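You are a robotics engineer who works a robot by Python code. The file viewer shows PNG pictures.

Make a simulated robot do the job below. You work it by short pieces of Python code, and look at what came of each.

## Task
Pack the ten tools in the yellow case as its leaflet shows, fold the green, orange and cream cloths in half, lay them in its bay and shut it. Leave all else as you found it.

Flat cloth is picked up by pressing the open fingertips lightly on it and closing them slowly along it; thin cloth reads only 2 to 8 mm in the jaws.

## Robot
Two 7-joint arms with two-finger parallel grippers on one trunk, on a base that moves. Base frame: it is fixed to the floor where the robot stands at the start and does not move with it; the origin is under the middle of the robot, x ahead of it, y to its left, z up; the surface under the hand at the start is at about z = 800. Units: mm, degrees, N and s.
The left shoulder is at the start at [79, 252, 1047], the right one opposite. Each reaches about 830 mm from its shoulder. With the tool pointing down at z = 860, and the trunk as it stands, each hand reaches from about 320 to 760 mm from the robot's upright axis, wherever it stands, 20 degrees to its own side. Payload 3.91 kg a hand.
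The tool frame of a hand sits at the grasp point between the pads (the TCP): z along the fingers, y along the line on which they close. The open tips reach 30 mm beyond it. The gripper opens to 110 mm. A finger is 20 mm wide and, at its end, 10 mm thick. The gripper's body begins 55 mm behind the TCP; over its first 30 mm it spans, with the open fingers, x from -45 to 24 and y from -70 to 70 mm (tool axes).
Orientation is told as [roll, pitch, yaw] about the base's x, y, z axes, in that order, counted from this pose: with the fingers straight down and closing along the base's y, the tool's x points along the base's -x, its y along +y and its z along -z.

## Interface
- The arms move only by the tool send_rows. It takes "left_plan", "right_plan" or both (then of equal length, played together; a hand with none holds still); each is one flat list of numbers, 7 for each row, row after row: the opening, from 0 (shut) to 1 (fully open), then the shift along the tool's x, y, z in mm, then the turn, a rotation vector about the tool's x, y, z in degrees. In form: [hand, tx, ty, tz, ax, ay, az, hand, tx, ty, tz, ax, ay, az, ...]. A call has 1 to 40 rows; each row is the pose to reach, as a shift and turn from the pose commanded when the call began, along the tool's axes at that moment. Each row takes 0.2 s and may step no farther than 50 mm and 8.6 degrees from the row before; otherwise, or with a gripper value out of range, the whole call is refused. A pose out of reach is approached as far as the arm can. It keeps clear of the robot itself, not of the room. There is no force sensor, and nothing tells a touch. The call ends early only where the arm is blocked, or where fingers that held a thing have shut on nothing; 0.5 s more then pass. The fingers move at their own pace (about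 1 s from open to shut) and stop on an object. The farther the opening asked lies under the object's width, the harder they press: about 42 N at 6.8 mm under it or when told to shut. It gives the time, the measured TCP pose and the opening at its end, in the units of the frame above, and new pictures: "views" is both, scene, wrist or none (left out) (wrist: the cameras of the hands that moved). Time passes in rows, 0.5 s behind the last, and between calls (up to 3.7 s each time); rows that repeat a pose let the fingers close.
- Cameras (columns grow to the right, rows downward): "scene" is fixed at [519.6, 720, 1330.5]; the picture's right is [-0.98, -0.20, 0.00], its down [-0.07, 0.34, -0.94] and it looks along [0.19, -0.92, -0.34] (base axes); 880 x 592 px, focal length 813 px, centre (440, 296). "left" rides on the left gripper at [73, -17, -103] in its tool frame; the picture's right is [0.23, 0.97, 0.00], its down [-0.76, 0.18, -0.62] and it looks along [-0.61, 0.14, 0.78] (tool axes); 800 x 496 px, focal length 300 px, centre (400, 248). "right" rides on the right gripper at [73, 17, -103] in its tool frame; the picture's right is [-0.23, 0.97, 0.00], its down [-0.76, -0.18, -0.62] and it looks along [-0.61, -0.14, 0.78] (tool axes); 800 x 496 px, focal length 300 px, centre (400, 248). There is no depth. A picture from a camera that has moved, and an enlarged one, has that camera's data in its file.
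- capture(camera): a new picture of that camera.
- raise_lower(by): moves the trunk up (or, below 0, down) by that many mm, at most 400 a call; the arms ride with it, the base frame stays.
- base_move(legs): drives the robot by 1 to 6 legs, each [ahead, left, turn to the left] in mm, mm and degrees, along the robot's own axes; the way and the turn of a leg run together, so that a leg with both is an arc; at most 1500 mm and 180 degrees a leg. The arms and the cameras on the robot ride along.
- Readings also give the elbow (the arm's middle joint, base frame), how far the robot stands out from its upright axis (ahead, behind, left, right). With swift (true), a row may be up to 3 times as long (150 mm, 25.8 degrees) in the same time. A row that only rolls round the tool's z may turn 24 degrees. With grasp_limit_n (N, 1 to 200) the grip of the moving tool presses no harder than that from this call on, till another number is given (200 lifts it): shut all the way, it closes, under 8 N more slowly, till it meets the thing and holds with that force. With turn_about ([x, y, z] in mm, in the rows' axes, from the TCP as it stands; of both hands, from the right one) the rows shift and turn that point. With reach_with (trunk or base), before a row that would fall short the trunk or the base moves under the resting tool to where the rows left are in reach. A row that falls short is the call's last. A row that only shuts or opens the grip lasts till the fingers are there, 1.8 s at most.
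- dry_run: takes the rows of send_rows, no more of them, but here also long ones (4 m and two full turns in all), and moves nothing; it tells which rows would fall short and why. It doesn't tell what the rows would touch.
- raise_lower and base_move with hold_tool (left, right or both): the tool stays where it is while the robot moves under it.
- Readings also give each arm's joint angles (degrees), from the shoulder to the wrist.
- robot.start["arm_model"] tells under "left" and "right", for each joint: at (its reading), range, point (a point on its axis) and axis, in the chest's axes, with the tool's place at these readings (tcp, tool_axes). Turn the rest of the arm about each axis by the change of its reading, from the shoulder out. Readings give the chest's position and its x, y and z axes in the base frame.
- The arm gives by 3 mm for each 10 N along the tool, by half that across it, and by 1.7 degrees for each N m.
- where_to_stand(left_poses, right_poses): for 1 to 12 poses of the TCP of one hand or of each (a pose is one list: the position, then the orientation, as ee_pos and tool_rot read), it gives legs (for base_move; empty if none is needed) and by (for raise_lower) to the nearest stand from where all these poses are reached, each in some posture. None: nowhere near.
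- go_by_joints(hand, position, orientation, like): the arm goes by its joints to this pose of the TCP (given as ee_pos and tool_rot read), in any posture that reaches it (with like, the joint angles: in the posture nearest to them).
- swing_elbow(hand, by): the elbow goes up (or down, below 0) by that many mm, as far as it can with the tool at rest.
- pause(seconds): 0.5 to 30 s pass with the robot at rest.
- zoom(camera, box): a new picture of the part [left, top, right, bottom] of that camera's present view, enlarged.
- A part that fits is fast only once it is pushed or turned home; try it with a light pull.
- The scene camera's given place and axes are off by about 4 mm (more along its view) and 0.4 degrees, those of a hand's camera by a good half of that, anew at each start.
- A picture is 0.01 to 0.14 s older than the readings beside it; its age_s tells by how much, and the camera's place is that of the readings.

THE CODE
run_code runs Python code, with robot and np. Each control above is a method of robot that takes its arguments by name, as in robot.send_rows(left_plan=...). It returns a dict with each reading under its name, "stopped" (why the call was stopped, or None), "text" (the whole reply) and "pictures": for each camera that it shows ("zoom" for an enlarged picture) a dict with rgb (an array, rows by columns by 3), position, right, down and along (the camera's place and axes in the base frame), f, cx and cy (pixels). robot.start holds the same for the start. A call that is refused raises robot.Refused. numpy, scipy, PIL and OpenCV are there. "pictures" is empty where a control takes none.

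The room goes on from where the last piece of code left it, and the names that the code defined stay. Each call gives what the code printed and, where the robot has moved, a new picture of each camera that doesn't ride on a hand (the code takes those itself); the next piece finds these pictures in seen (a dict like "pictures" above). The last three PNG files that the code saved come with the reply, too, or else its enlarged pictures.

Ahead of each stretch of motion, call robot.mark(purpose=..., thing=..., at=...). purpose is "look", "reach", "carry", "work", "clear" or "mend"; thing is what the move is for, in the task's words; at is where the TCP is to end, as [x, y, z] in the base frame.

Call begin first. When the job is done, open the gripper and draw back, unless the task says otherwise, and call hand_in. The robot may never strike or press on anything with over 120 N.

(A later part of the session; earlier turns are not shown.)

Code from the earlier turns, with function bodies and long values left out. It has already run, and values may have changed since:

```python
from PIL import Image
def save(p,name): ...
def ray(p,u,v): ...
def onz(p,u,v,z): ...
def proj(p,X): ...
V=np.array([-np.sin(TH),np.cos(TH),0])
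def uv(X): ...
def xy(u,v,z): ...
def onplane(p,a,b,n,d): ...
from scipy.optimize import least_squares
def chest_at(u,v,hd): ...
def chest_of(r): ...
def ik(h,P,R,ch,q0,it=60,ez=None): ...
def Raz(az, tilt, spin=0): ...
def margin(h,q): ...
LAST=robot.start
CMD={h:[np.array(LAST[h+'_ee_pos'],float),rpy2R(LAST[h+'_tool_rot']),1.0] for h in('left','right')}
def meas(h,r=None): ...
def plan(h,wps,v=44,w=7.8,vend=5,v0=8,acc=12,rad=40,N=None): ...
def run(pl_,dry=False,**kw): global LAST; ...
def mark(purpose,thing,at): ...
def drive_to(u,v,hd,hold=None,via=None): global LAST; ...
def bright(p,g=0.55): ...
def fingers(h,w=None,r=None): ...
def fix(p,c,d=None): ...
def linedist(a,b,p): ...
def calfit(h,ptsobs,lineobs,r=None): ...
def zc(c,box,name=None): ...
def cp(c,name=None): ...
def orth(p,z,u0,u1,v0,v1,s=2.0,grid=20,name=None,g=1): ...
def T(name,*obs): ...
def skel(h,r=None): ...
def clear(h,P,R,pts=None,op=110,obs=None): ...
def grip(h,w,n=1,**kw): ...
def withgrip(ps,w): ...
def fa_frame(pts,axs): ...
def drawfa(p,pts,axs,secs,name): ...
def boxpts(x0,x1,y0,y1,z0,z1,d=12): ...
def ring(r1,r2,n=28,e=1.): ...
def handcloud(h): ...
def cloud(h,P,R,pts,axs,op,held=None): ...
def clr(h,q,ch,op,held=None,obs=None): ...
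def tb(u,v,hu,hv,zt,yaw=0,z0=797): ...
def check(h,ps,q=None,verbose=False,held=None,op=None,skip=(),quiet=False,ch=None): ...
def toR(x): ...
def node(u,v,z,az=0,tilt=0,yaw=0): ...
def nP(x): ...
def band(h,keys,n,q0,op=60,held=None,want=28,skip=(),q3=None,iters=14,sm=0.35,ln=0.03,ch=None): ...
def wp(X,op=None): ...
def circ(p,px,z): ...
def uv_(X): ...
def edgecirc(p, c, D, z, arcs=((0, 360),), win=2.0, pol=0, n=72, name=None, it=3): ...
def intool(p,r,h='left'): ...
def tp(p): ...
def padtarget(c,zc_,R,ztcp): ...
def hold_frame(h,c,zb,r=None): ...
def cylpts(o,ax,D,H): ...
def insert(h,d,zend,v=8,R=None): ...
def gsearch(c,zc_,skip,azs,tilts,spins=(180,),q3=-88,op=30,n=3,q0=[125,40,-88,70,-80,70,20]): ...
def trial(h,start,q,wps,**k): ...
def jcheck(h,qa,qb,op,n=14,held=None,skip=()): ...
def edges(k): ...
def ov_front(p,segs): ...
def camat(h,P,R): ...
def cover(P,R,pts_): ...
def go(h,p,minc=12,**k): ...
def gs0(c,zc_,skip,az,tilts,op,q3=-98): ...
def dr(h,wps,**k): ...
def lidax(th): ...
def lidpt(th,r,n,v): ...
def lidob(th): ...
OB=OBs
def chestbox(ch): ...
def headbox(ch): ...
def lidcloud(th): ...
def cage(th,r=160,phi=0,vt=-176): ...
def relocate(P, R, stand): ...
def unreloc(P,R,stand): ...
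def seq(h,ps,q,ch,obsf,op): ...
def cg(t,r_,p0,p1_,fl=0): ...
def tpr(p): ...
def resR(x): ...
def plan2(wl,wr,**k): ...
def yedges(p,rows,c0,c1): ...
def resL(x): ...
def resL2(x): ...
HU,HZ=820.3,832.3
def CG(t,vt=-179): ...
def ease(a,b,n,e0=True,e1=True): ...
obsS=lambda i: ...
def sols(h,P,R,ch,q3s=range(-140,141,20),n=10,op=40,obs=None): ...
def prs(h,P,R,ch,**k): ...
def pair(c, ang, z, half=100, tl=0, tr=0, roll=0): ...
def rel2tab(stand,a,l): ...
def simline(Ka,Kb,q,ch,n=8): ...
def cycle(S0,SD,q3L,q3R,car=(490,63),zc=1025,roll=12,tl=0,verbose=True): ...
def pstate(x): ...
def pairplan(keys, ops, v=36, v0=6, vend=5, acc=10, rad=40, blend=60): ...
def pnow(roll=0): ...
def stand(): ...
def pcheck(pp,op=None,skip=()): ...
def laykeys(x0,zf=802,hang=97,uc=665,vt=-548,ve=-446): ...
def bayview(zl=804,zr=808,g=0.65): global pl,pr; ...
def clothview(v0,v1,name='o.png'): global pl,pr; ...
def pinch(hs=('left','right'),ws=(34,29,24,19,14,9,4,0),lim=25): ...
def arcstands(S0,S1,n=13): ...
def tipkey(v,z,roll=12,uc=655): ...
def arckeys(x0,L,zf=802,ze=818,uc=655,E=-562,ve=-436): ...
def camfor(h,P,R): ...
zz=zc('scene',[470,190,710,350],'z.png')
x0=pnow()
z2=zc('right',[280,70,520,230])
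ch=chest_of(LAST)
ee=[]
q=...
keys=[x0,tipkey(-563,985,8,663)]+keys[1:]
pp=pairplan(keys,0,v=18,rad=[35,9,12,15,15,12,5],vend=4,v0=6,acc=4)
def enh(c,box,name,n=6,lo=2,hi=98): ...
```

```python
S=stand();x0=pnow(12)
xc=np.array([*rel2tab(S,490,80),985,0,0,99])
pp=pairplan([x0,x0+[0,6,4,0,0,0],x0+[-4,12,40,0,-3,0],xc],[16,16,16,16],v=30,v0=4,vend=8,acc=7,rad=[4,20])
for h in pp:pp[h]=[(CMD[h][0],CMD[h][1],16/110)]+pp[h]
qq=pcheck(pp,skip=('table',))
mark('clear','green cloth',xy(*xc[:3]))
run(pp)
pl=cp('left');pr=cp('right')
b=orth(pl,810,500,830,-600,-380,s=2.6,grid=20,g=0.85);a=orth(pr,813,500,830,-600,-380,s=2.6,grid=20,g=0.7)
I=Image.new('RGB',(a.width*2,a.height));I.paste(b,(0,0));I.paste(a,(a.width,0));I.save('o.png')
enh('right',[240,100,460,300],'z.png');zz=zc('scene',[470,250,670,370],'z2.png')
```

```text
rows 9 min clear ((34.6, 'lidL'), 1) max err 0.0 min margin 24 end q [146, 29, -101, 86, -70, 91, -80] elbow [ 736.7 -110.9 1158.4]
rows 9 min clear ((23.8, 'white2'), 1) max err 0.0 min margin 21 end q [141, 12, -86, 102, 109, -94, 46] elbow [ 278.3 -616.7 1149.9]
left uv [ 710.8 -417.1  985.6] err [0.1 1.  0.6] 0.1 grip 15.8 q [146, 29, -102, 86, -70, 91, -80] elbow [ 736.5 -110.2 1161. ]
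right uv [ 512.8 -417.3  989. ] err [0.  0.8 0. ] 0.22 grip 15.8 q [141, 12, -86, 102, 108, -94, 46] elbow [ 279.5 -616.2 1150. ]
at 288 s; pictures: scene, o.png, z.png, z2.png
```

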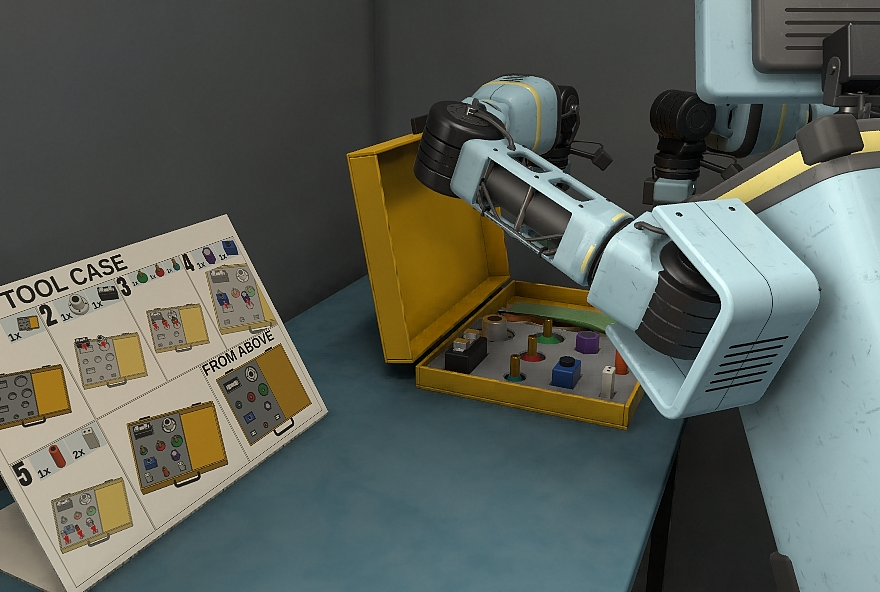

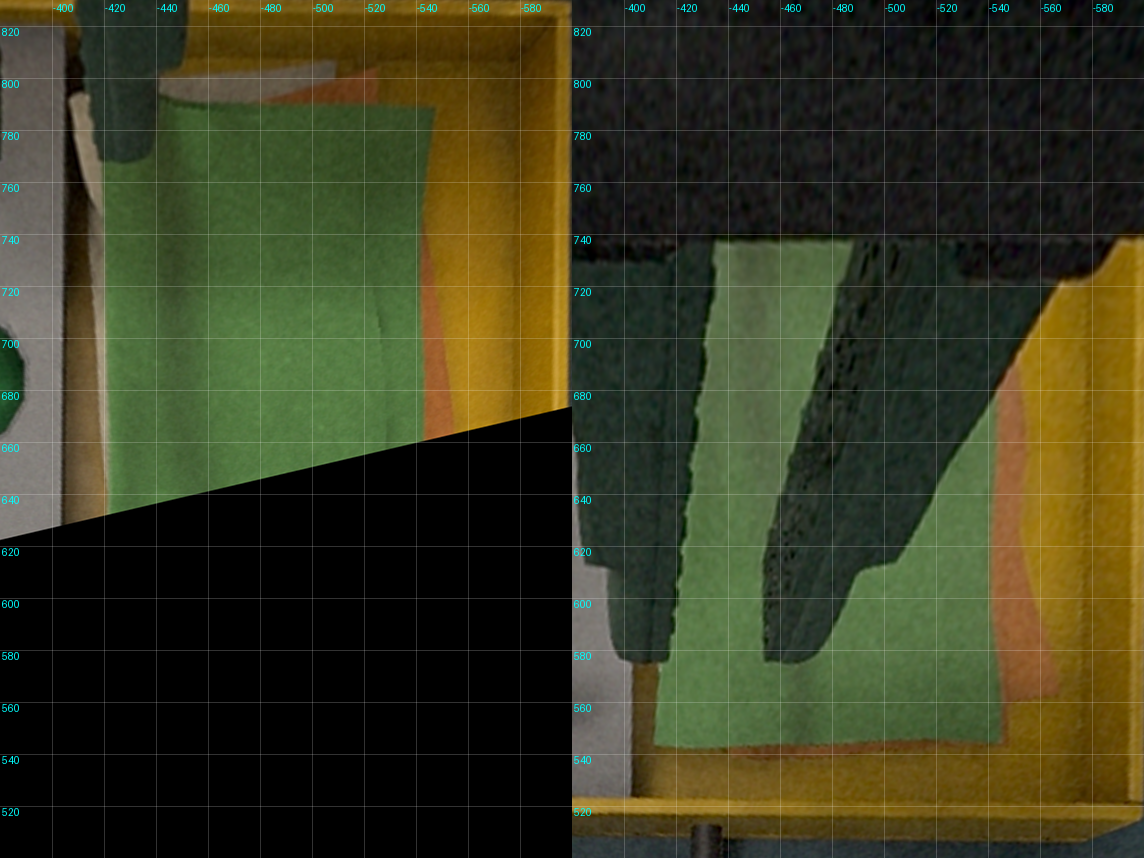

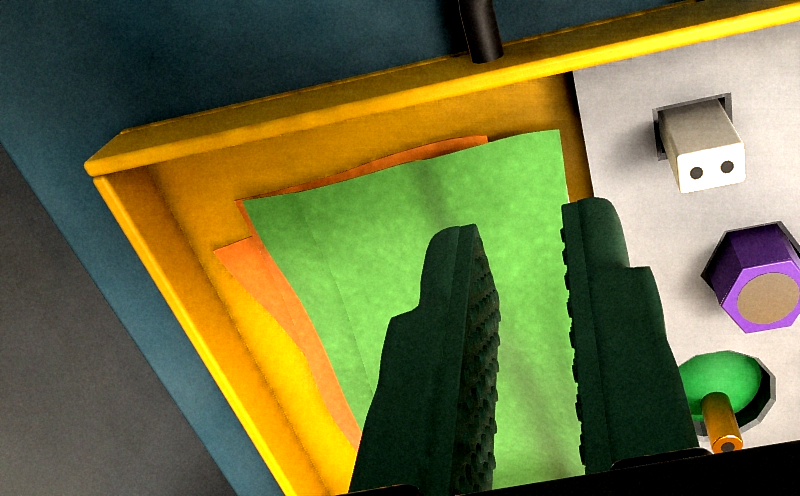

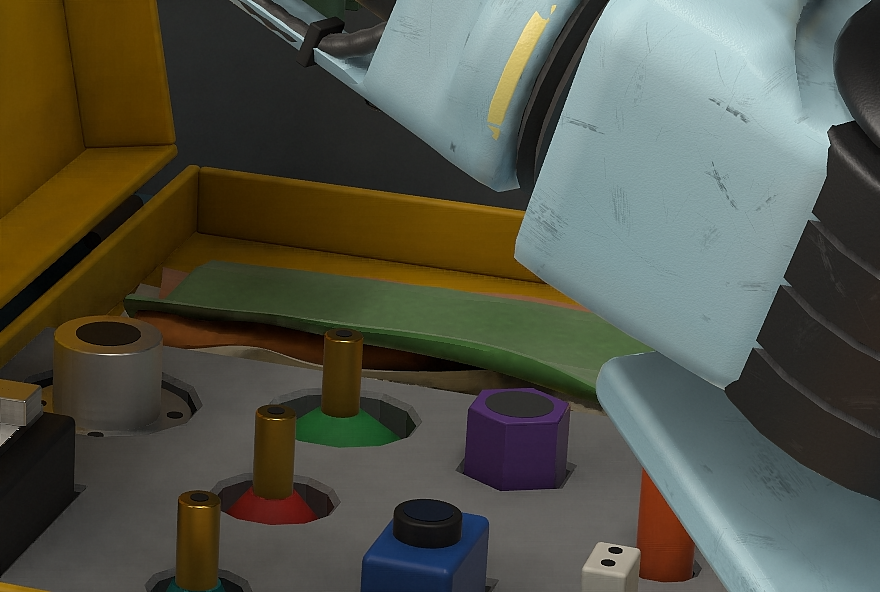

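```python
S=stand();SC=(160,25,0)
for s_ in arcstands(S,SC,9):
    ch=chest_at(*s_);print(np.round(s_),[clr(h,np.array(LAST[h+'_joint angles']),ch,16) for h in('left','right')])
chC=chest_at(*SC)
def tabpose(th,tilt,r=326,n=20,v=-371,over=11):
    R=Raz(0,tilt,0);return lidpt(th,r,n,v)+R[:,2]*(over-30),R
tiltf=lambda th:4+44*th/100
Ps,Rs=relocate(*CMD['right'][:2],SC)
Pg,Rg_=tabpose(100.2,48)
p=trial('right',[Ps,Rs,0.15],None,[(xy(660,-260,1150),Raz(-5,30,0),70),(Pg-Rg_[:,2]*70,Rg_,74),(Pg,Rg_,74)],rad=60)
q=check('right',p,q=np.array(LAST['right_joint angles']),ch=chC,verbose=True,skip=('tab',))
for th in np.linspace(100,0,21):
    P,R=tabpose(th,tiltf(th));q,e,pts=ik('right',P,R,chC,q)
    ob={**{k:b for k,b in OB.items() if not k.startswith('lid') and k!='tab'},**{k:b for k,b in lidob(th).items() if k!='tab'}}
    print(round(th),uv(P),round(e,1),q.round().astype(int).tolist(),margin('right',q),uv(pts[3]),clr('right',q,chC,50,None,ob))
```

```text
[ 208. -129.  -45.] [(69.1, 'lidL'), (52.5, 'wall')]
[ 209. -108.  -39.] [(67.9, 'lidT'), (82.6, 'wall')]
[208. -88. -34.] [(57.5, 'lidT'), (95.1, 'orange')]
[205. -67. -28.] [(43.8, 'lidL'), (97.3, 'orange')]
[199. -47. -22.] [(31.2, 'lidL'), (99.9, 'white1')]
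[192. -28. -17.] [(67.3, 'lidL'), (111.8, 'white1')]
[183.  -9. -11.] [(136.5, 'lidL'), (138.9, 'rimL')]
[172.   8.  -6.] [(158.8, 'table'), (162.1, 'table')]
[160.  25.   0.] [(158.8, 'table'), (162.1, 'table')]
0 [584.3  25.7 994.7] (168.4, 'table') 0.0 [142  14 -86 103 108 -94  47] [ 552.  -281.4 1152.8]
1 [ 590.     4.1 1006.5] (179.5, 'table') 0.0 [143  18 -86 106 108 -94  49] [ 545.  -303.9 1159.1]
2 [ 598.4  -27.5 1023.6] (192.7, 'rimL') 0.0 [145  24 -85 109 107 -94  52] [ 532.4 -335.2 1166.6]
3 [ 608.2  -64.5 1043.7] (193.1, 'rimL') 0.0 [147  30 -84 111 106 -95  55] [ 514.8 -368.9 1172.8]
4 [ 618.  -101.5 1063.9] (193.4, 'blue') 0.0 [149  36 -84 113 105 -96  56] [ 495.4 -399.  1176.3]
5 [ 627.8 -138.5 1084. ] (201.4, 'lidL') 0.0 [151  41 -84 113 103 -97  58] [ 475.2 -425.  1177.4]
6 [ 637.6 -175.5 1104.1] (201.4, 'lidL') 0.0 [153  46 -83 113 101 -99  58] [ 455.5 -446.8 1176.7]
7 [ 647.5 -212.5 1124.2] (195.8, 'lidL') 0.0 [ 155   50  -83  112   98 -100   59] [ 437.2 -464.4 1174.7]
8 [ 663.6 -247.7 1143.3] (182.5, 'lidT') 0.0 [ 156   53  -83  109   95 -100   57] [ 423.9 -476.5 1171.5]
9 [ 690.1 -277.7 1159.4] (153.0, 'lidT') 0.0 [156  55 -84 104  90 -98  52] [ 419.  -481.7 1168. ]
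10 [ 723.9 -301.3 1172. ] (120.1, 'lidT') 0.0 [155  55 -84  97  86 -94  45] [ 421.6 -481.  1165.4]
11 [ 758.8 -323.9 1184.1] (88.8, 'lidT') 0.0 [154  54 -84  90  84 -90  38] [ 427.6 -477.3 1164.1]
12 [ 793.7 -346.5 1196.1] (64.9, 'lidT') 0.0 [153  52 -84  82  81 -84  31] [ 436.1 -470.7 1164. ]
13 [ 830.4 -366.4 1201.4] (43.3, 'lidT') 0.0 [151  49 -83  73  80 -79  24] [ 449.  -460.2 1163.2]
14 [ 858.9 -371.  1184.6] (18.5, 'lidT') 0.0 [149  47 -84  68  80 -75  21] [ 462.5 -450.4 1157.1]
15 [ 875.5 -371.  1169.6] (6.3, 'lidT') 0.0 [147  46 -84  65  79 -72  20] [ 471.5 -443.6 1152.1]
16 [ 883.6 -371.  1162.3] (0.4, 'lidT') 0.0 [146  45 -84  63  79 -71  20] [ 476.  -439.9 1149.6]
rows 17 min clear ((0.4, 'lidT'), 16) max err 0.0 min margin 14 end q [146, 45, -84, 63, 79, -71, 20] elbow [ 476.  -439.9 1149.6]
100 [ 882.5 -371.  1162.6] 0.0 [146, 45, -84, 64, 79, -71, 20] 24 [ 475.2 -440.7 1149.6] (-0.3, 'lidT')
95 [ 855.  -371.  1168.6] 0.0 [148, 48, -84, 69, 80, -76, 22] 22 [ 461.3 -453.9 1152.3] (-0.7, 'lidT')
90 [ 827.2 -371.  1172.1] 0.0 [150, 51, -84, 75, 81, -80, 24] 20 [ 447.5 -466.1 1153.4] (-0.9, 'lidT')
85 [ 799.2 -371.  1173.1] 0.0 [151, 54, -84, 80, 83, -84, 26] 19 [ 433.7 -477.5 1153.1] (-0.8, 'lidT')
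80 [ 771.4 -371.  1171.5] 0.0 [152, 57, -84, 85, 85, -87, 28] 18 [ 420.1 -488.3 1151.2] (-0.5, 'lidT')
75 [ 743.8 -371.  1167.5] 0.0 [153, 59, -83, 90, 87, -91, 30] 17 [ 406.5 -498.4 1148. ] (0.1, 'lidT')
70 [ 716.8 -371.  1161.1] 0.0 [154, 62, -83, 94, 89, -94, 32] 16 [ 392.9 -507.9 1143.4] (0.8, 'lidT')
65 [ 690.4 -371.  1152.2] 0.0 [155, 65, -83, 99, 91, -96, 34] 15 [ 379.4 -516.7 1137.5] (1.8, 'lidT')
60 [ 665. -371. 1141.] 0.0 [155, 68, -82, 104, 93, -99, 36] 15 [ 365.9 -524.9 1130.5] (2.9, 'lidT')
55 [ 640.7 -371.  1127.6] 0.0 [155, 71, -82, 109, 95, -100, 38] 15 [ 352.2 -532.4 1122.5] (1.9, 'lidT')
50 [ 617.7 -371.  1112. ] 0.0 [155, 74, -82, 113, 97, -102, 40] 13 [ 338.5 -539.2 1113.6] (0.9, 'lidT')
45 [ 596.3 -371.  1094.3] 0.0 [155, 77, -83, 117, 99, -103, 41] 12 [ 324.6 -545.1 1104. ] (0.1, 'lidT')
40 [ 576.4 -371.  1074.8] 0.0 [154, 80, -83, 122, 100, -103, 42] 12 [ 310.5 -550.1 1094. ] (-0.4, 'lidT')
35 [ 558.4 -371.  1053.6] 0.0 [153, 83, -84, 126, 101, -103, 43] 12 [ 296.5 -554.2 1083.8] (-0.8, 'lidT')
30 [ 542.4 -371.  1030.8] 0.0 [152, 86, -85, 129, 101, -102, 44] 13 [ 282.6 -557.3 1073.8] (-0.9, 'lidT')
25 [ 528.4 -371.  1006.6] 0.0 [150, 89, -86, 132, 101, -102, 44] 12 [ 269.3 -559.3 1064.4] (-0.7, 'lidT')
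20 [ 516.6 -371.   981.1] 0.0 [148, 92, -88, 135, 100, -100, 44] 9 [ 257.1 -560.5 1056.2] (-0.4, 'lidT')
15 [ 507.1 -371.   954.7] 0.0 [146, 94, -91, 137, 98, -98, 44] 7 [ 246.8 -561.  1049.6] (0.2, 'lidT')
10 [ 500.  -371.   927.4] 0.0 [143, 95, -94, 139, 95, -96, 44] 5 [ 239.4 -561.1 1044.9] (1.0, 'lidT')
5 [ 495.2 -371.   899.5] 0.0 [140, 96, -97, 140, 92, -94, 44] 4 [ 235.9 -561.1 1042.1] (2.1, 'lidT')
0 [ 493.  -371.   871.3] 0.0 [137, 96, -100, 139, 89, -91, 44] 5 [ 237.3 -561.  1040.8] (3.3, 'lidT')
at 288 s; pictures: none, as the robot has not moved
```

```python
SC=(143,30,0)
print(min(min(clr(h,np.array(LAST[h+'_joint angles']),chest_at(*s_),16) for h in('left','right')) for s_ in arcstands(S,SC,15)))
mark('reach','lid of the yellow case',xy(*rel2tab(SC,420,10),989))
r=drive_to(*SC)
zz=zc('scene',[400,250,700,445],'z.png');z3=zc('scene',[0,200,340,592],'z2.png')
```

```text
(35.7, 'lidL')
legs [[-124.3  125.2   44.9]]
stopped None stand [142.7  28.5   0. ] 0.5
left uv [700.5 182.1 985.4] err [0. 0. 0.] 0.0 grip 15.8 q [146, 29, -102, 86, -70, 91, -80] elbow [ 501.8  417.5 1160.9]
right uv [560.6  42.3 989.2] err [0. 0. 0.] 0.0 grip 15.8 q [141, 12, -86, 102, 108, -94, 46] elbow [ 536.3 -264.5 1150. ]
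at 291 s; pictures: scene, z.png, z2.png
```

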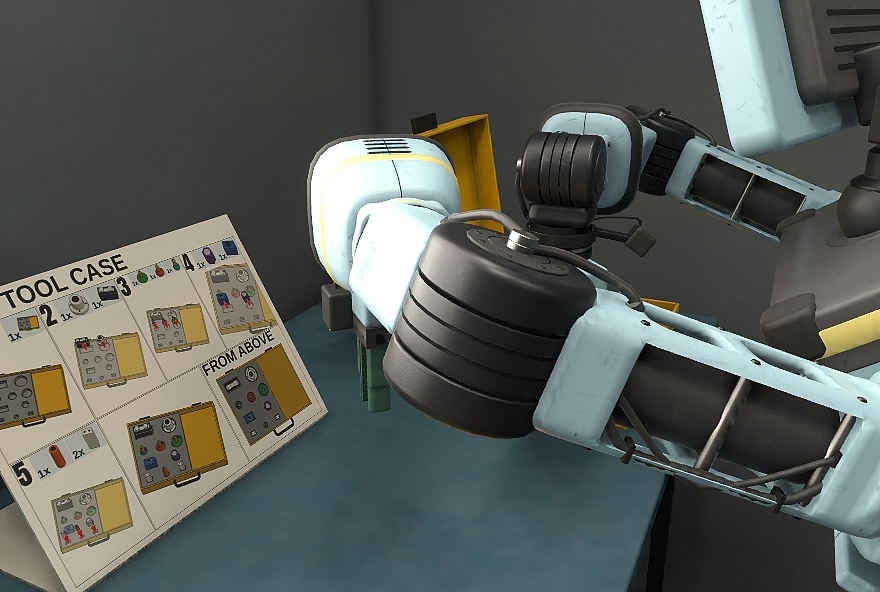

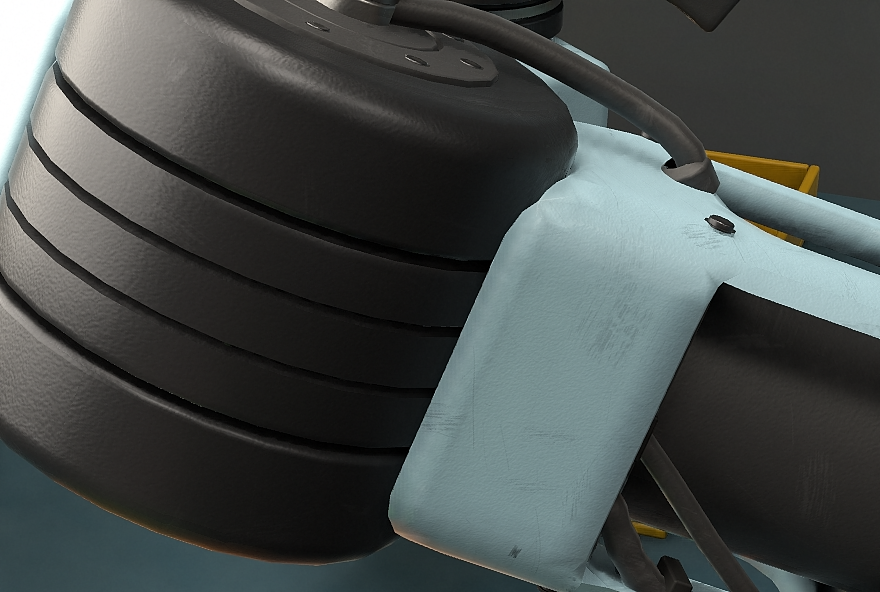

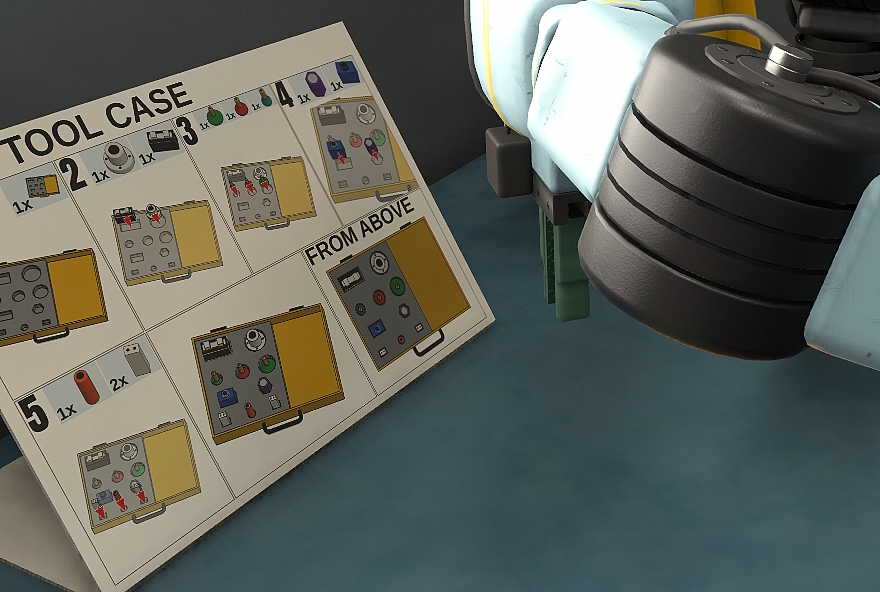

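```python
Pg,Rg_=tabpose(100.2,48,r=329,over=9)
Ppre=Pg-Rg_[:,2]*55
p=plan('right',[(xy(655,-255,1150),Raz(-5,30,0),60),(Ppre-Rg_[:,2]*35,Rg_,76),(Ppre,Rg_,76)],rad=[70,16],vend=5)
check('right',p);print(run({'right':p},dry=True))
mark('reach','lid of the yellow case',Ppre)
run({'right':p})
pr=cp('right');save(bright(pr,0.7),'r.png');z2=zc('right',[300,110,520,260]);save(bright(z2,0.6),'z2.png');zz=zc('scene',[370,40,490,160]);save(bright(zz,0.6),'z.png')
```

```text
rows 17 min clear ((30.0, 'tab'), 16) max err 0.0 min margin 14 end q [150, 45, -83, 63, 80, -76, 19] elbow [ 447.1 -438.  1167.5]
every row is in reach
right uv [ 842.7 -371.8 1202.7] err [ 0.7 -1.  -0.7] 0.17 grip 76.0 q [148, 45, -80, 63, 78, -77, 18] elbow [ 451.  -438.4 1162.2]
at 295 s; pictures: scene, r.png, z2.png, z.png
```

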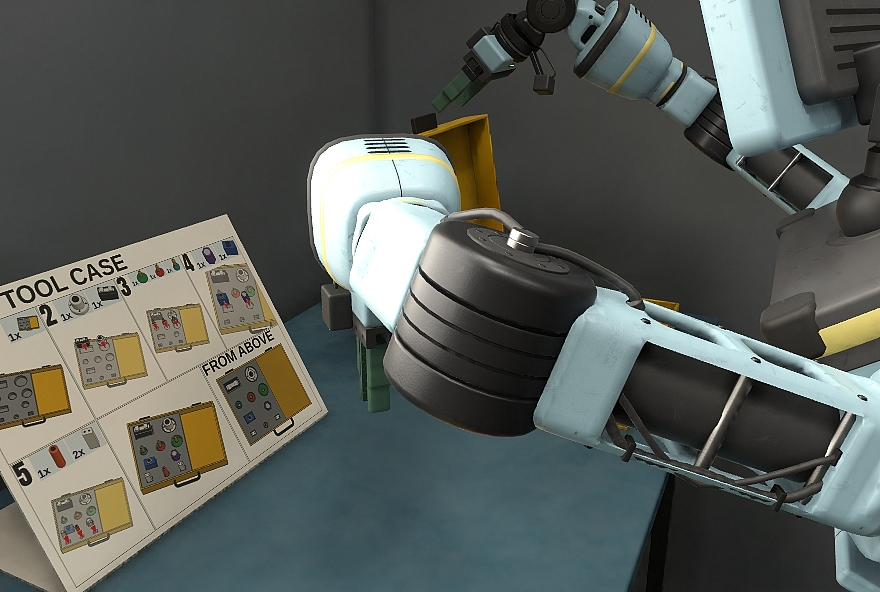

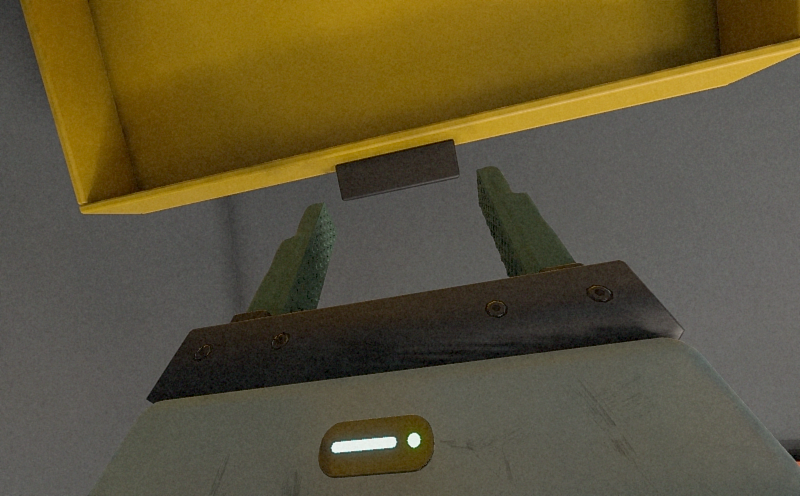

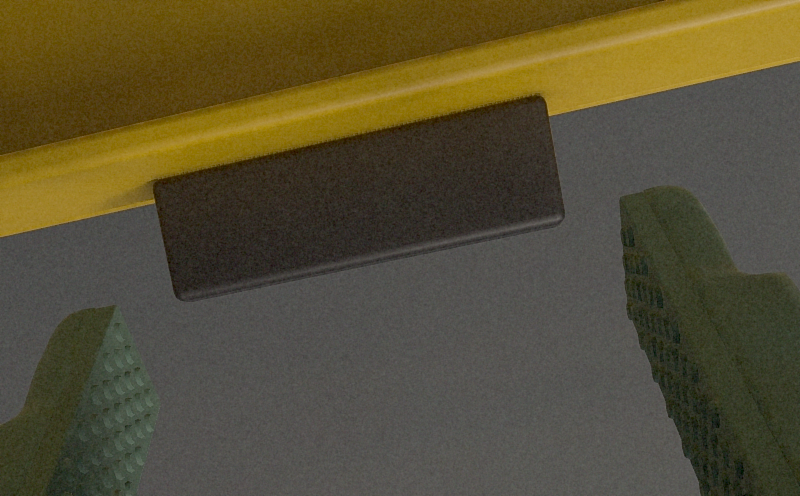

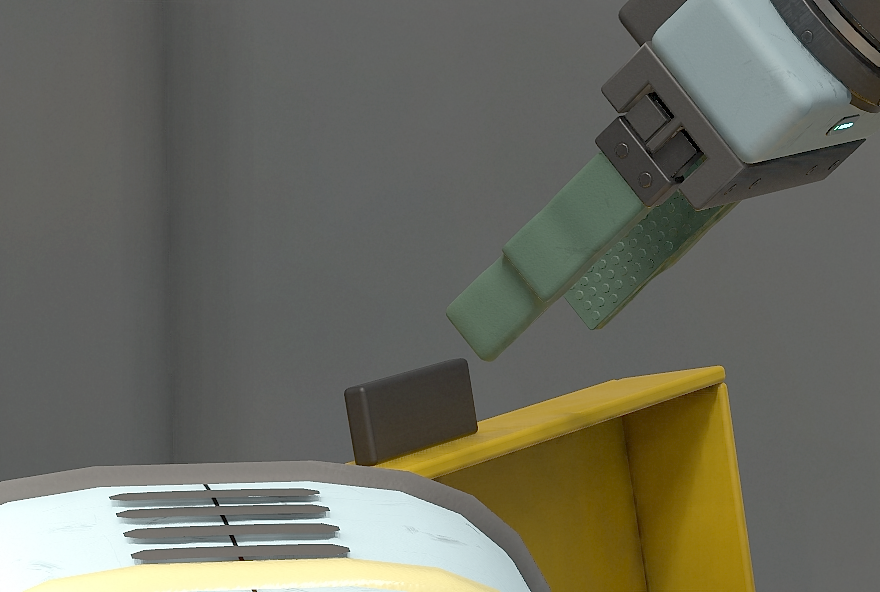

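```python
er,en=lidax(100.2);H0=xy(HU,0,HZ)
def lc(X):return np.round([(X-H0)@er,(X-H0)@en,X@V],1)
A=[T('tabL top',(z2,564,218),(zz,362,391)),T('tabL base',(z2,546,96),(zz,374,465)),T('tabR top',(z2,178,299),(zz,467,359)),T('tabR base',(z2,153,182),(zz,478,432)),T('lid R corner',(pr,80,211),(zz,724,368))]
for X in A:print(lc(X))
for n_ in(14,18,22):
    print(n_,[lc(onplane(z2,*px,en,H0@en+n_)).tolist() for px in[(564,218),(546,96),(178,299),(153,182)]])
print([lc(onplane(pr,*px,en,H0@en)).tolist() for px in[(80,211),(799,46),(400,140)]])
print([lc(onplane(pr,*px,er,H0@er+311)).tolist() for px in[(80,211),(146,213),(728,85),(799,46)]])
# fingertips seen by the scene camera against their told places
P,R=meas('right')
for sy,px in((1,(447,314)),(1,(488,361)),(-1,(594,330))):
    print(px,[np.round(proj(zz,P+R@np.array([sx,sy*(38+(5 if sy>0 else 0)),30]))).tolist() for sx in(-10,10)])
```

```text
tabL top [ 904.  -336.6 1160.4] [3.6, 3.6]
tabL base [ 900.2 -336.  1137.5] [3.6, 3.6]
tabR top [ 902.6 -414.9 1160.7] [3.3, 3.3]
tabR base [ 899.4 -415.3 1136.9] [3.3, 3.3]
lid R corner [ 878.4 -591.7 1136.9] [2.5, 2.5]
[ 337.7   24.2 -336.6]
[ 314.6   24.6 -336. ]
[ 337.8   22.9 -414.9]
[ 313.8   23.9 -415.3]
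[ 310.     3.2 -591.7]
14 [[342.3, 14.0, -337.6], [320.4, 14.0, -337.0], [341.9, 14.0, -412.2], [319.3, 14.0, -412.0]]
18 [[341.9, 18.0, -337.3], [319.5, 18.0, -336.6], [341.5, 18.0, -413.4], [318.5, 18.0, -413.3]]
22 [[341.6, 22.0, -336.9], [318.7, 22.0, -336.2], [341.1, 22.0, -414.6], [317.6, 22.0, -414.5]]
[[313.5, 0.0, -586.2], [317.7, 0.0, -173.8], [317.0, 0.0, -367.8]]
[[311.0, 9.4, -598.6], [311.0, 67.5, -609.1], [311.0, 94.4, -123.1], [311.0, 28.1, -144.7]]
(447, 314) [[443.0, 289.0], [483.0, 341.0]]
(488, 361) [[443.0, 289.0], [483.0, 341.0]]
(594, 330) [[546.0, 264.0], [584.0, 313.0]]
at 295 s; pictures: none, as the robot has not moved
```

```python
HR=(822.5,836.7)
def tabpose(th,tilt,r=329.5,n=21.5,v=-375.5,over=9):
    er,en=lidax(th);R=Raz(0,tilt,0);return xy(HR[0],v,HR[1])+er*r+en*n+R[:,2]*(over-30),R
Pg,Rg_=tabpose(100.2,48);print(uv(Pg))
P0=CMD['right'][0]
p=plan('right',[(Pg-Rg_[:,2]*40,Rg_,100),(Pg,Rg_,100)],v=10,v0=4,vend=3,rad=6)
p=[(P,R,100/110) for P,R,o in p]
mark('reach','lid of the yellow case',Pg)
run({'right':p})
pr=cp('right');z2=zc('right',[270,110,550,280]);save(bright(z2,0.6),'z2.png');zz=zc('scene',[370,60,490,160]);save(bright(zz,0.6),'z.png')
```

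```text
[ 886.4 -375.5 1171.2]
right uv [ 886.5 -375.6 1171. ] err [ 0.1 -0.1 -0.2] 0.17 grip 100.1 q [144, 40, -80, 53, 78, -72, 13] elbow [ 476.2 -413.5 1152. ]
at 297 s; pictures: scene, z2.png, z.png
```

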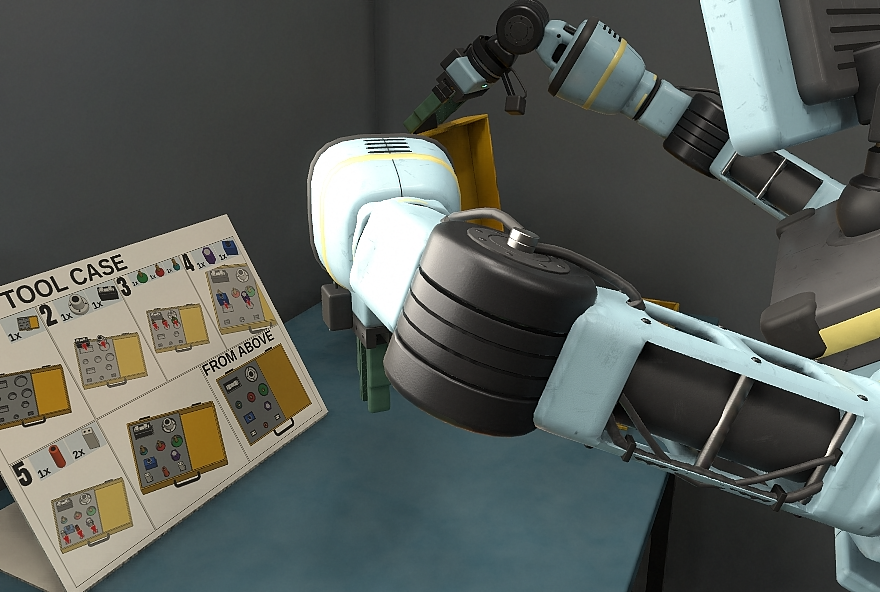

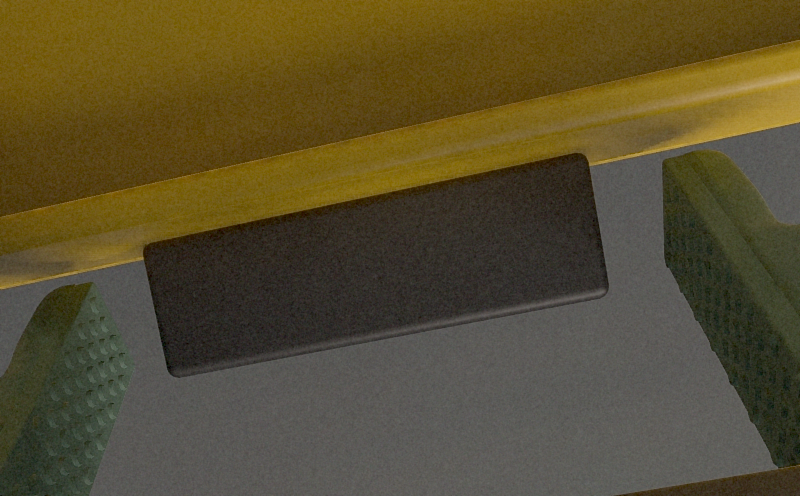

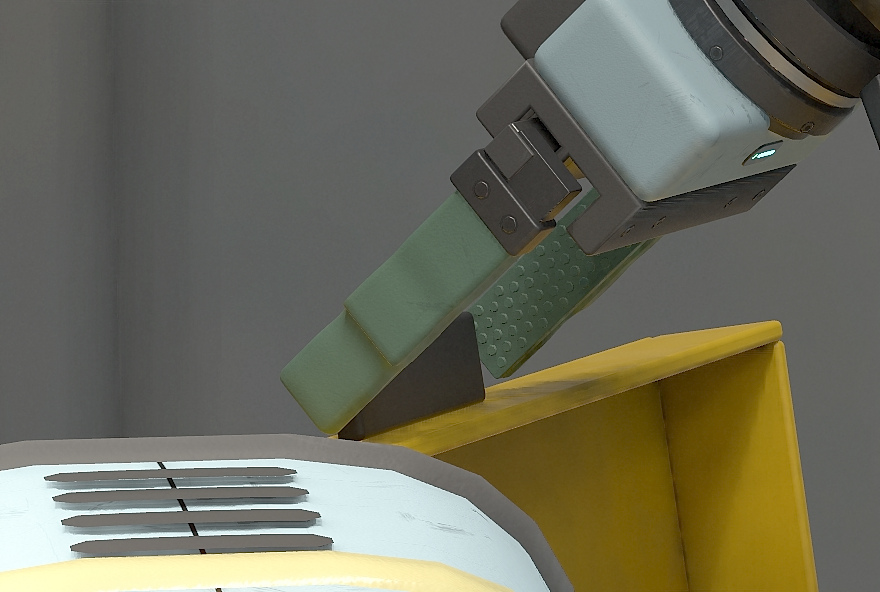

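```python
mark('work','lid of the yellow case',Pg)
grip('right',0,grasp_limit_n=12)
tiltf=lambda th:4+44*th/100.2
ths=ease(100.2,3,26)
p=[(*tabpose(t,tiltf(t)),0) for t in ths]
print(np.round(np.diff(ths),1))
print(run({'right':p+[(*tabpose(-0.5,4),0)]},dry=True))
q=check('right',p,op=77,skip=('lidback','lidL','lidR','lidT','lidB','tab'))
pr=cp('right');z2=zc('right',[270,110,550,280]);save(bright(z2,0.6),'z2.png');zz=zc('scene',[370,60,490,160]);save(bright(zz,0.6),'z.png')
```

```text
right uv [ 886.6 -376.3 1170.9] err [ 0.  -0.8 -0.3] 0.23 grip 79.9 q [144, 40, -80, 53, 78, -72, 13] elbow [ 476.3 -413.2 1150.9]
[-1.7 -2.2 -2.7 -3.2 -3.6 -4.  -4.4 -4.7 -4.9 -5.1 -5.3 -5.3 -5.3 -5.3 -5.1 -4.9 -4.7 -4.4 -4.  -3.6 -3.2 -2.7 -2.2 -1.7 -1.2]
every row is in reach
rows 26 min clear ((35.8, 'rimF'), 25) max err 0.0 min margin 8 end q [134, 94, -93, 136, 92, -93, 42] elbow [ 229.4 -558.7 1048. ]
at 299 s; pictures: scene, z2.png, z.png
```

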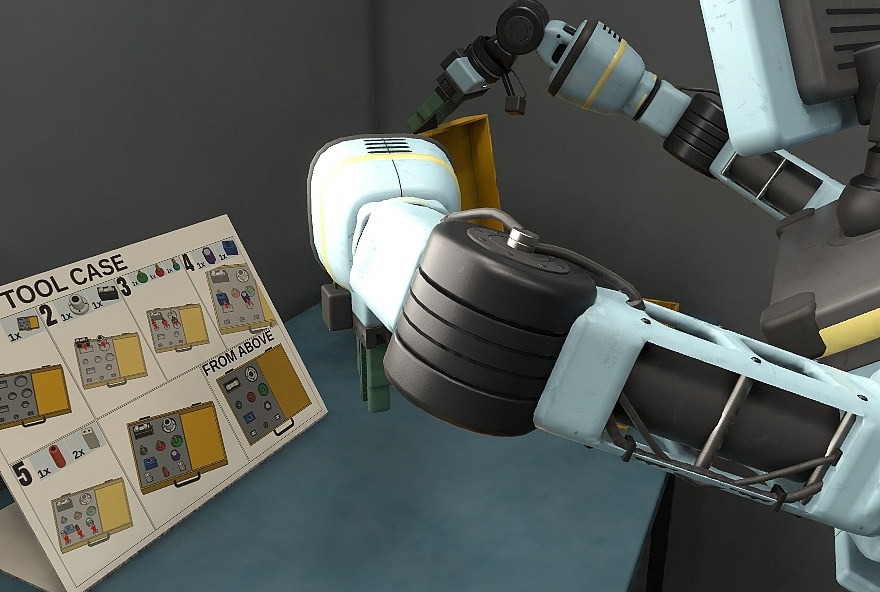

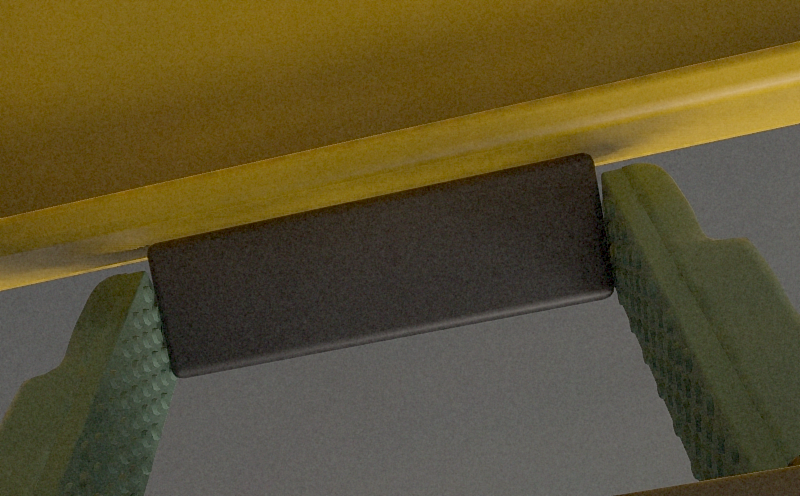

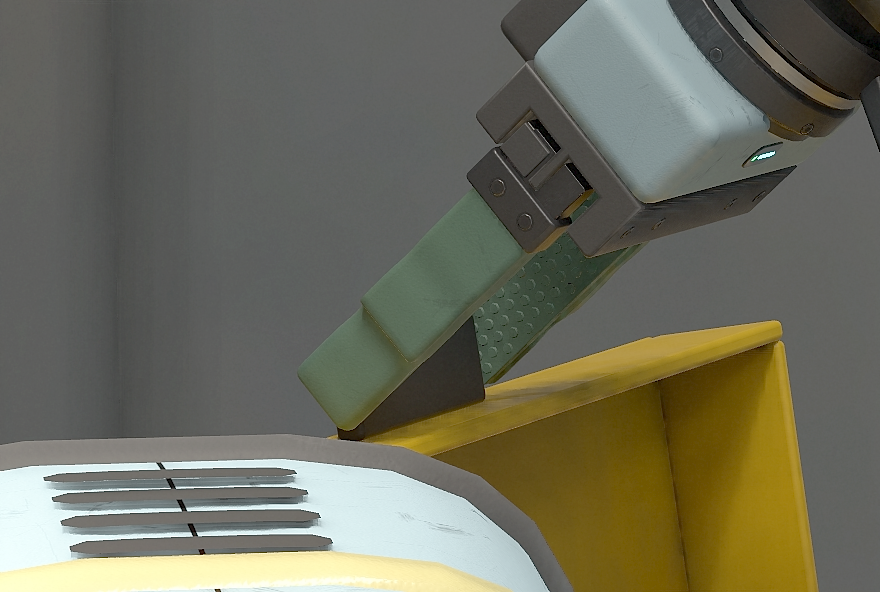

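```python
vf=lambda th:-373.6-2.5*th/100.2
ths=ease(100.2,45,15)
p=[(*tabpose(t,tiltf(t),v=vf(t)),0) for t in ths]
mark('work','lid of the yellow case',tabpose(0,4,v=vf(0))[0])
run({'right':p})
pr=cp('right');save(bright(pr,0.7),'r.png');z2=zc('right',[270,110,550,280]);save(bright(z2,0.6),'z2.png');zz=zc('scene',[510,110,670,230]);save(bright(zz,0.6),'z.png')
```

```text
right uv [ 592.5 -374.1 1106.9] err [-3.6  1.4  2.8] 0.23 grip 79.9 q [153, 75, -80, 113, 98, -104, 39] elbow [ 320.  -538.  1106.8]
at 302 s; pictures: scene, r.png, z2.png, z.png
```

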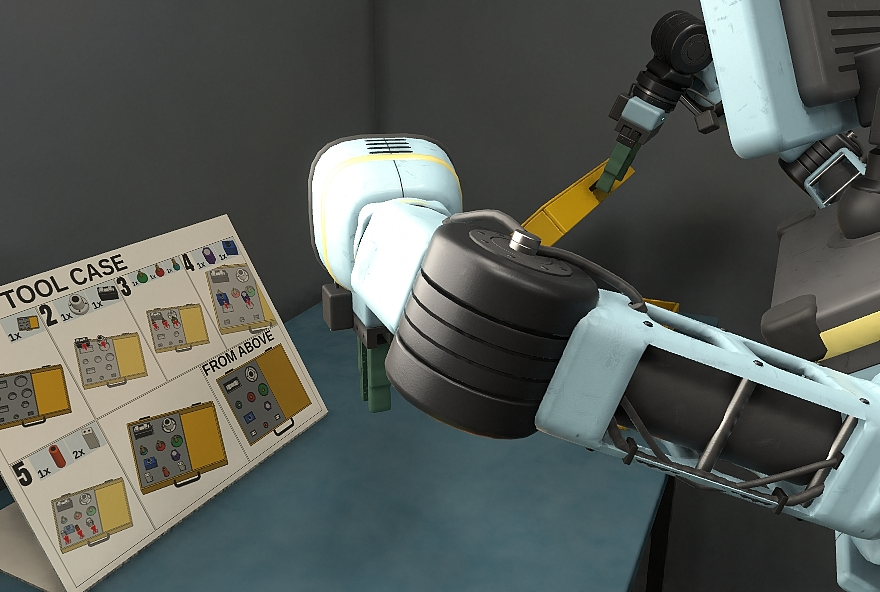

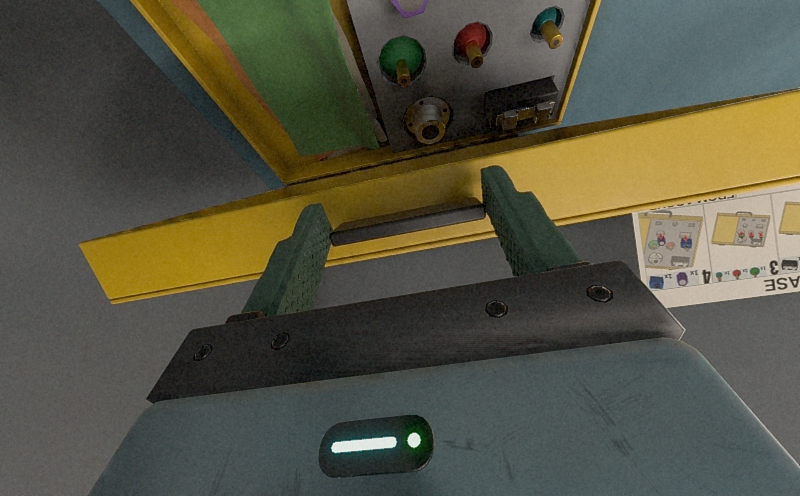

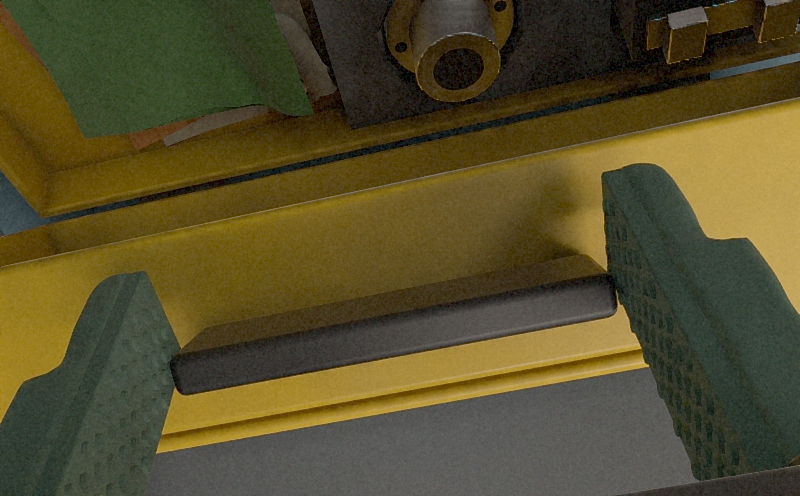

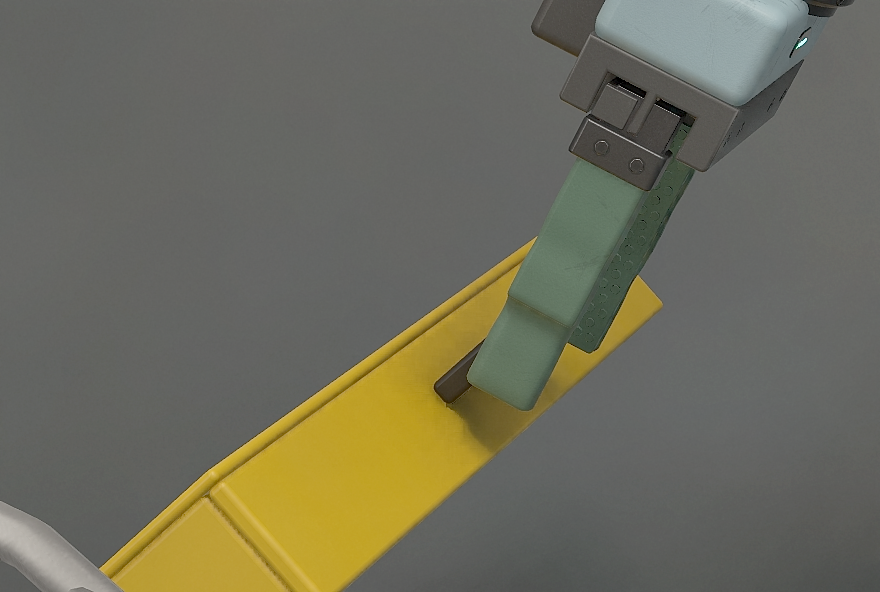

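```python
P,R=meas('right')
def pairpt(p,a,b,w):
    o,d1=ray(p,*a);o,d2=ray(p,*b);o=R.T@(o-P);d1=R.T@d1;d2=R.T@d2
    res=least_squares(lambda t:(o+d2*t[1])-(o+d1*t[0])-np.array([0,w,0]),[150,150]);return (2*o+d1*res.x[0]+d2*res.x[1])/2,res.fun.round(1)
for nm,a,b,w in[('end lower',(172,358),(611,274),79),('end upper',(179,394),(616,316),79),('base lower',(203,328),(588,254),79)]:
    X,f_=pairpt(z2,a,b,w);W=P+R@X;d=uv_(W)[[0,2]]-HR;print(nm,X.round(1),f_,uv(W),'r',np.hypot(*d).round(1))
for sy,px in((1,(468,378)),(1,(530,410)),(-1,(597,351))):
    print(px,[np.round(proj(zz,P+R@np.array([sx,sy*(40+(9 if sy>0 else 0)),30]))).tolist() for sx in(-10,10)])
print(uv(CMD['right'][0]),uv(P),LAST['chest axes'])
for px in[(285,187),(560,125),(100,0),(600,0)]:print(px,uv(onz(pr,*px,837)))
```

```text
end lower [-4.2  0.1 20.5] [-0.4 -0.  -0.3] [ 604.6 -373.9 1089.9] r 334.0
end upper [-10.2  -0.2  17. ] [-0.8 -0.  -0.6] [ 608.7 -374.2 1095.5] r 335.7
base lower [-12.1  -0.1  41.6] [-0.6 -0.  -0.4] [ 620.4 -374.2 1073.7] r 311.5
(468, 378) [[462.0, 363.0], [523.0, 396.0]]
(530, 410) [[462.0, 363.0], [523.0, 396.0]]
(597, 351) [[531.0, 307.0], [588.0, 338.0]]
[ 596.2 -374.7 1104.1] [ 592.5 -374.1 1106.9] [[0.8196, -0.1731, -0.5462], [0.2063, 0.9785, -0.0004], [0.5345, -0.1124, 0.8377]]
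(285, 187) [ 823.7 -590.8  837. ]
(560, 125) [ 825.9 -161.2  837. ]
(100, 0) [ 556.5 -607.6  837. ]
(600, 0) [ 671.  -161.2  837. ]
at 302 s; pictures: none, as the robot has not moved
```

```python
def tabpose2(th,tilt,r=329.8):
    er,en=lidax(th);R=Raz(0,tilt,0);return xy(HR[0],vf(th),HR[1])+er*r+en*21.5-R@np.array([-6,0,21.]),R
tl=lambda th:7+(tiltf(45)-7)*th/46
print(uv(tabpose2(46,tl(46))[0]))
ths=list(ease(46,1.6,14))+[0.8,0.2,-0.2]
p=[(*tabpose2(t,tl(t)),0) for t in ths]
check('right',p,op=80,skip=('lidback','lidL','lidR','lidT','lidB','tab'));print(run({'right':p},dry=True))
run({'right':p},grasp_limit_n=14)
pr=cp('right');save(bright(pr,0.7),'r.png');z2=zc('right',[230,60,590,300]);save(bright(z2,0.6),'z2.png');save(cp('left'),'l.png')
```

```text
[ 594.9 -374.7 1105.7]
rows 17 min clear ((21.3, 'rimF'), 16) max err 0.0 min margin 5 end q [135, 96, -97, 138, 88, -89, 42] elbow [ 215.2 -558.5 1041.7]
every row is in reach
right uv [ 481.1 -372.7  876.9] err [-2.8  1.5 -0.3] 0.47 grip 79.9 q [129, 96, -91, 139, 88, -89, 43] elbow [ 214.9 -558.5 1045. ]
at 306 s; pictures: scene, r.png, z2.png, l.png
```

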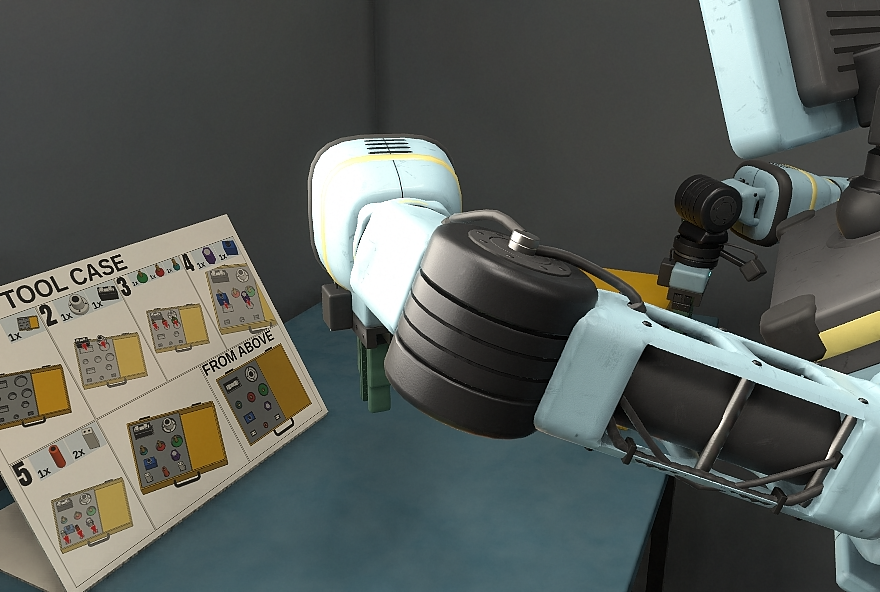

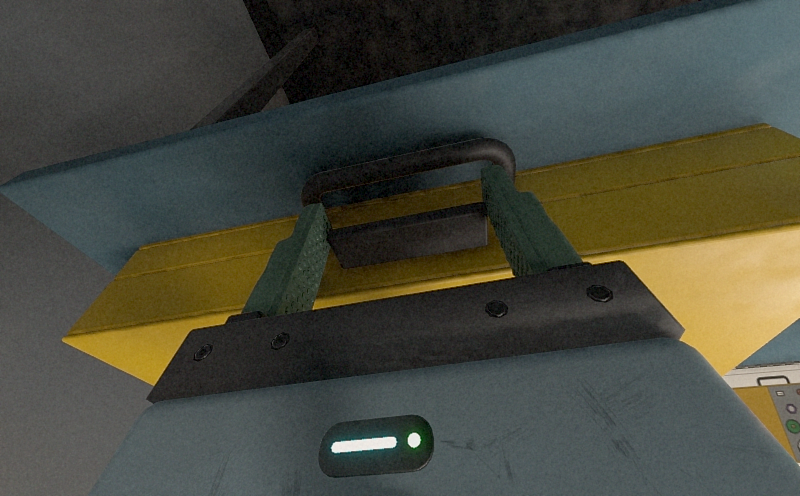

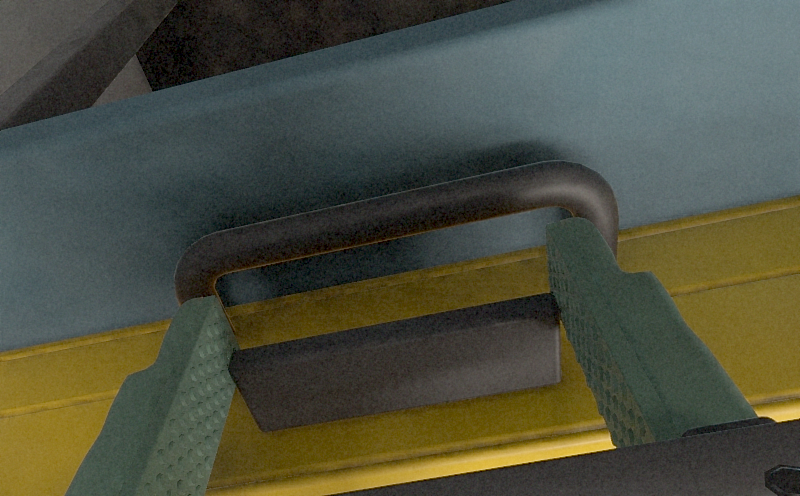

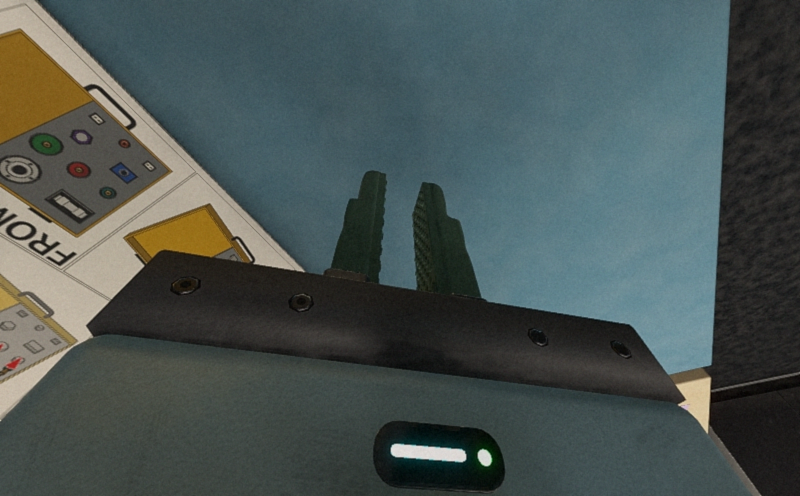

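```python
P0,R0,_=CMD['right'];Pe=P0+xy(-1.5,0.5,-4.5)
mark('work','lid of the yellow case',Pe)
run({'right':plan('right',[(Pe,R0,0)],v=2,v0=2,vend=1.5)})
z2=zc('right',[40,200,340,390]);save(bright(z2,0.6),'z2.png');z3=zc('right',[520,100,800,270]);save(bright(z3,0.6),'z3.png')
```

```text
right uv [ 481.  -372.8  876.8] err [-1.5  0.7  4.1] 0.1 grip 79.9 q [128, 97, -91, 139, 88, -88, 43] elbow [ 213.9 -558.6 1044.9]
at 306 s; pictures: scene, z2.png, z3.png
```

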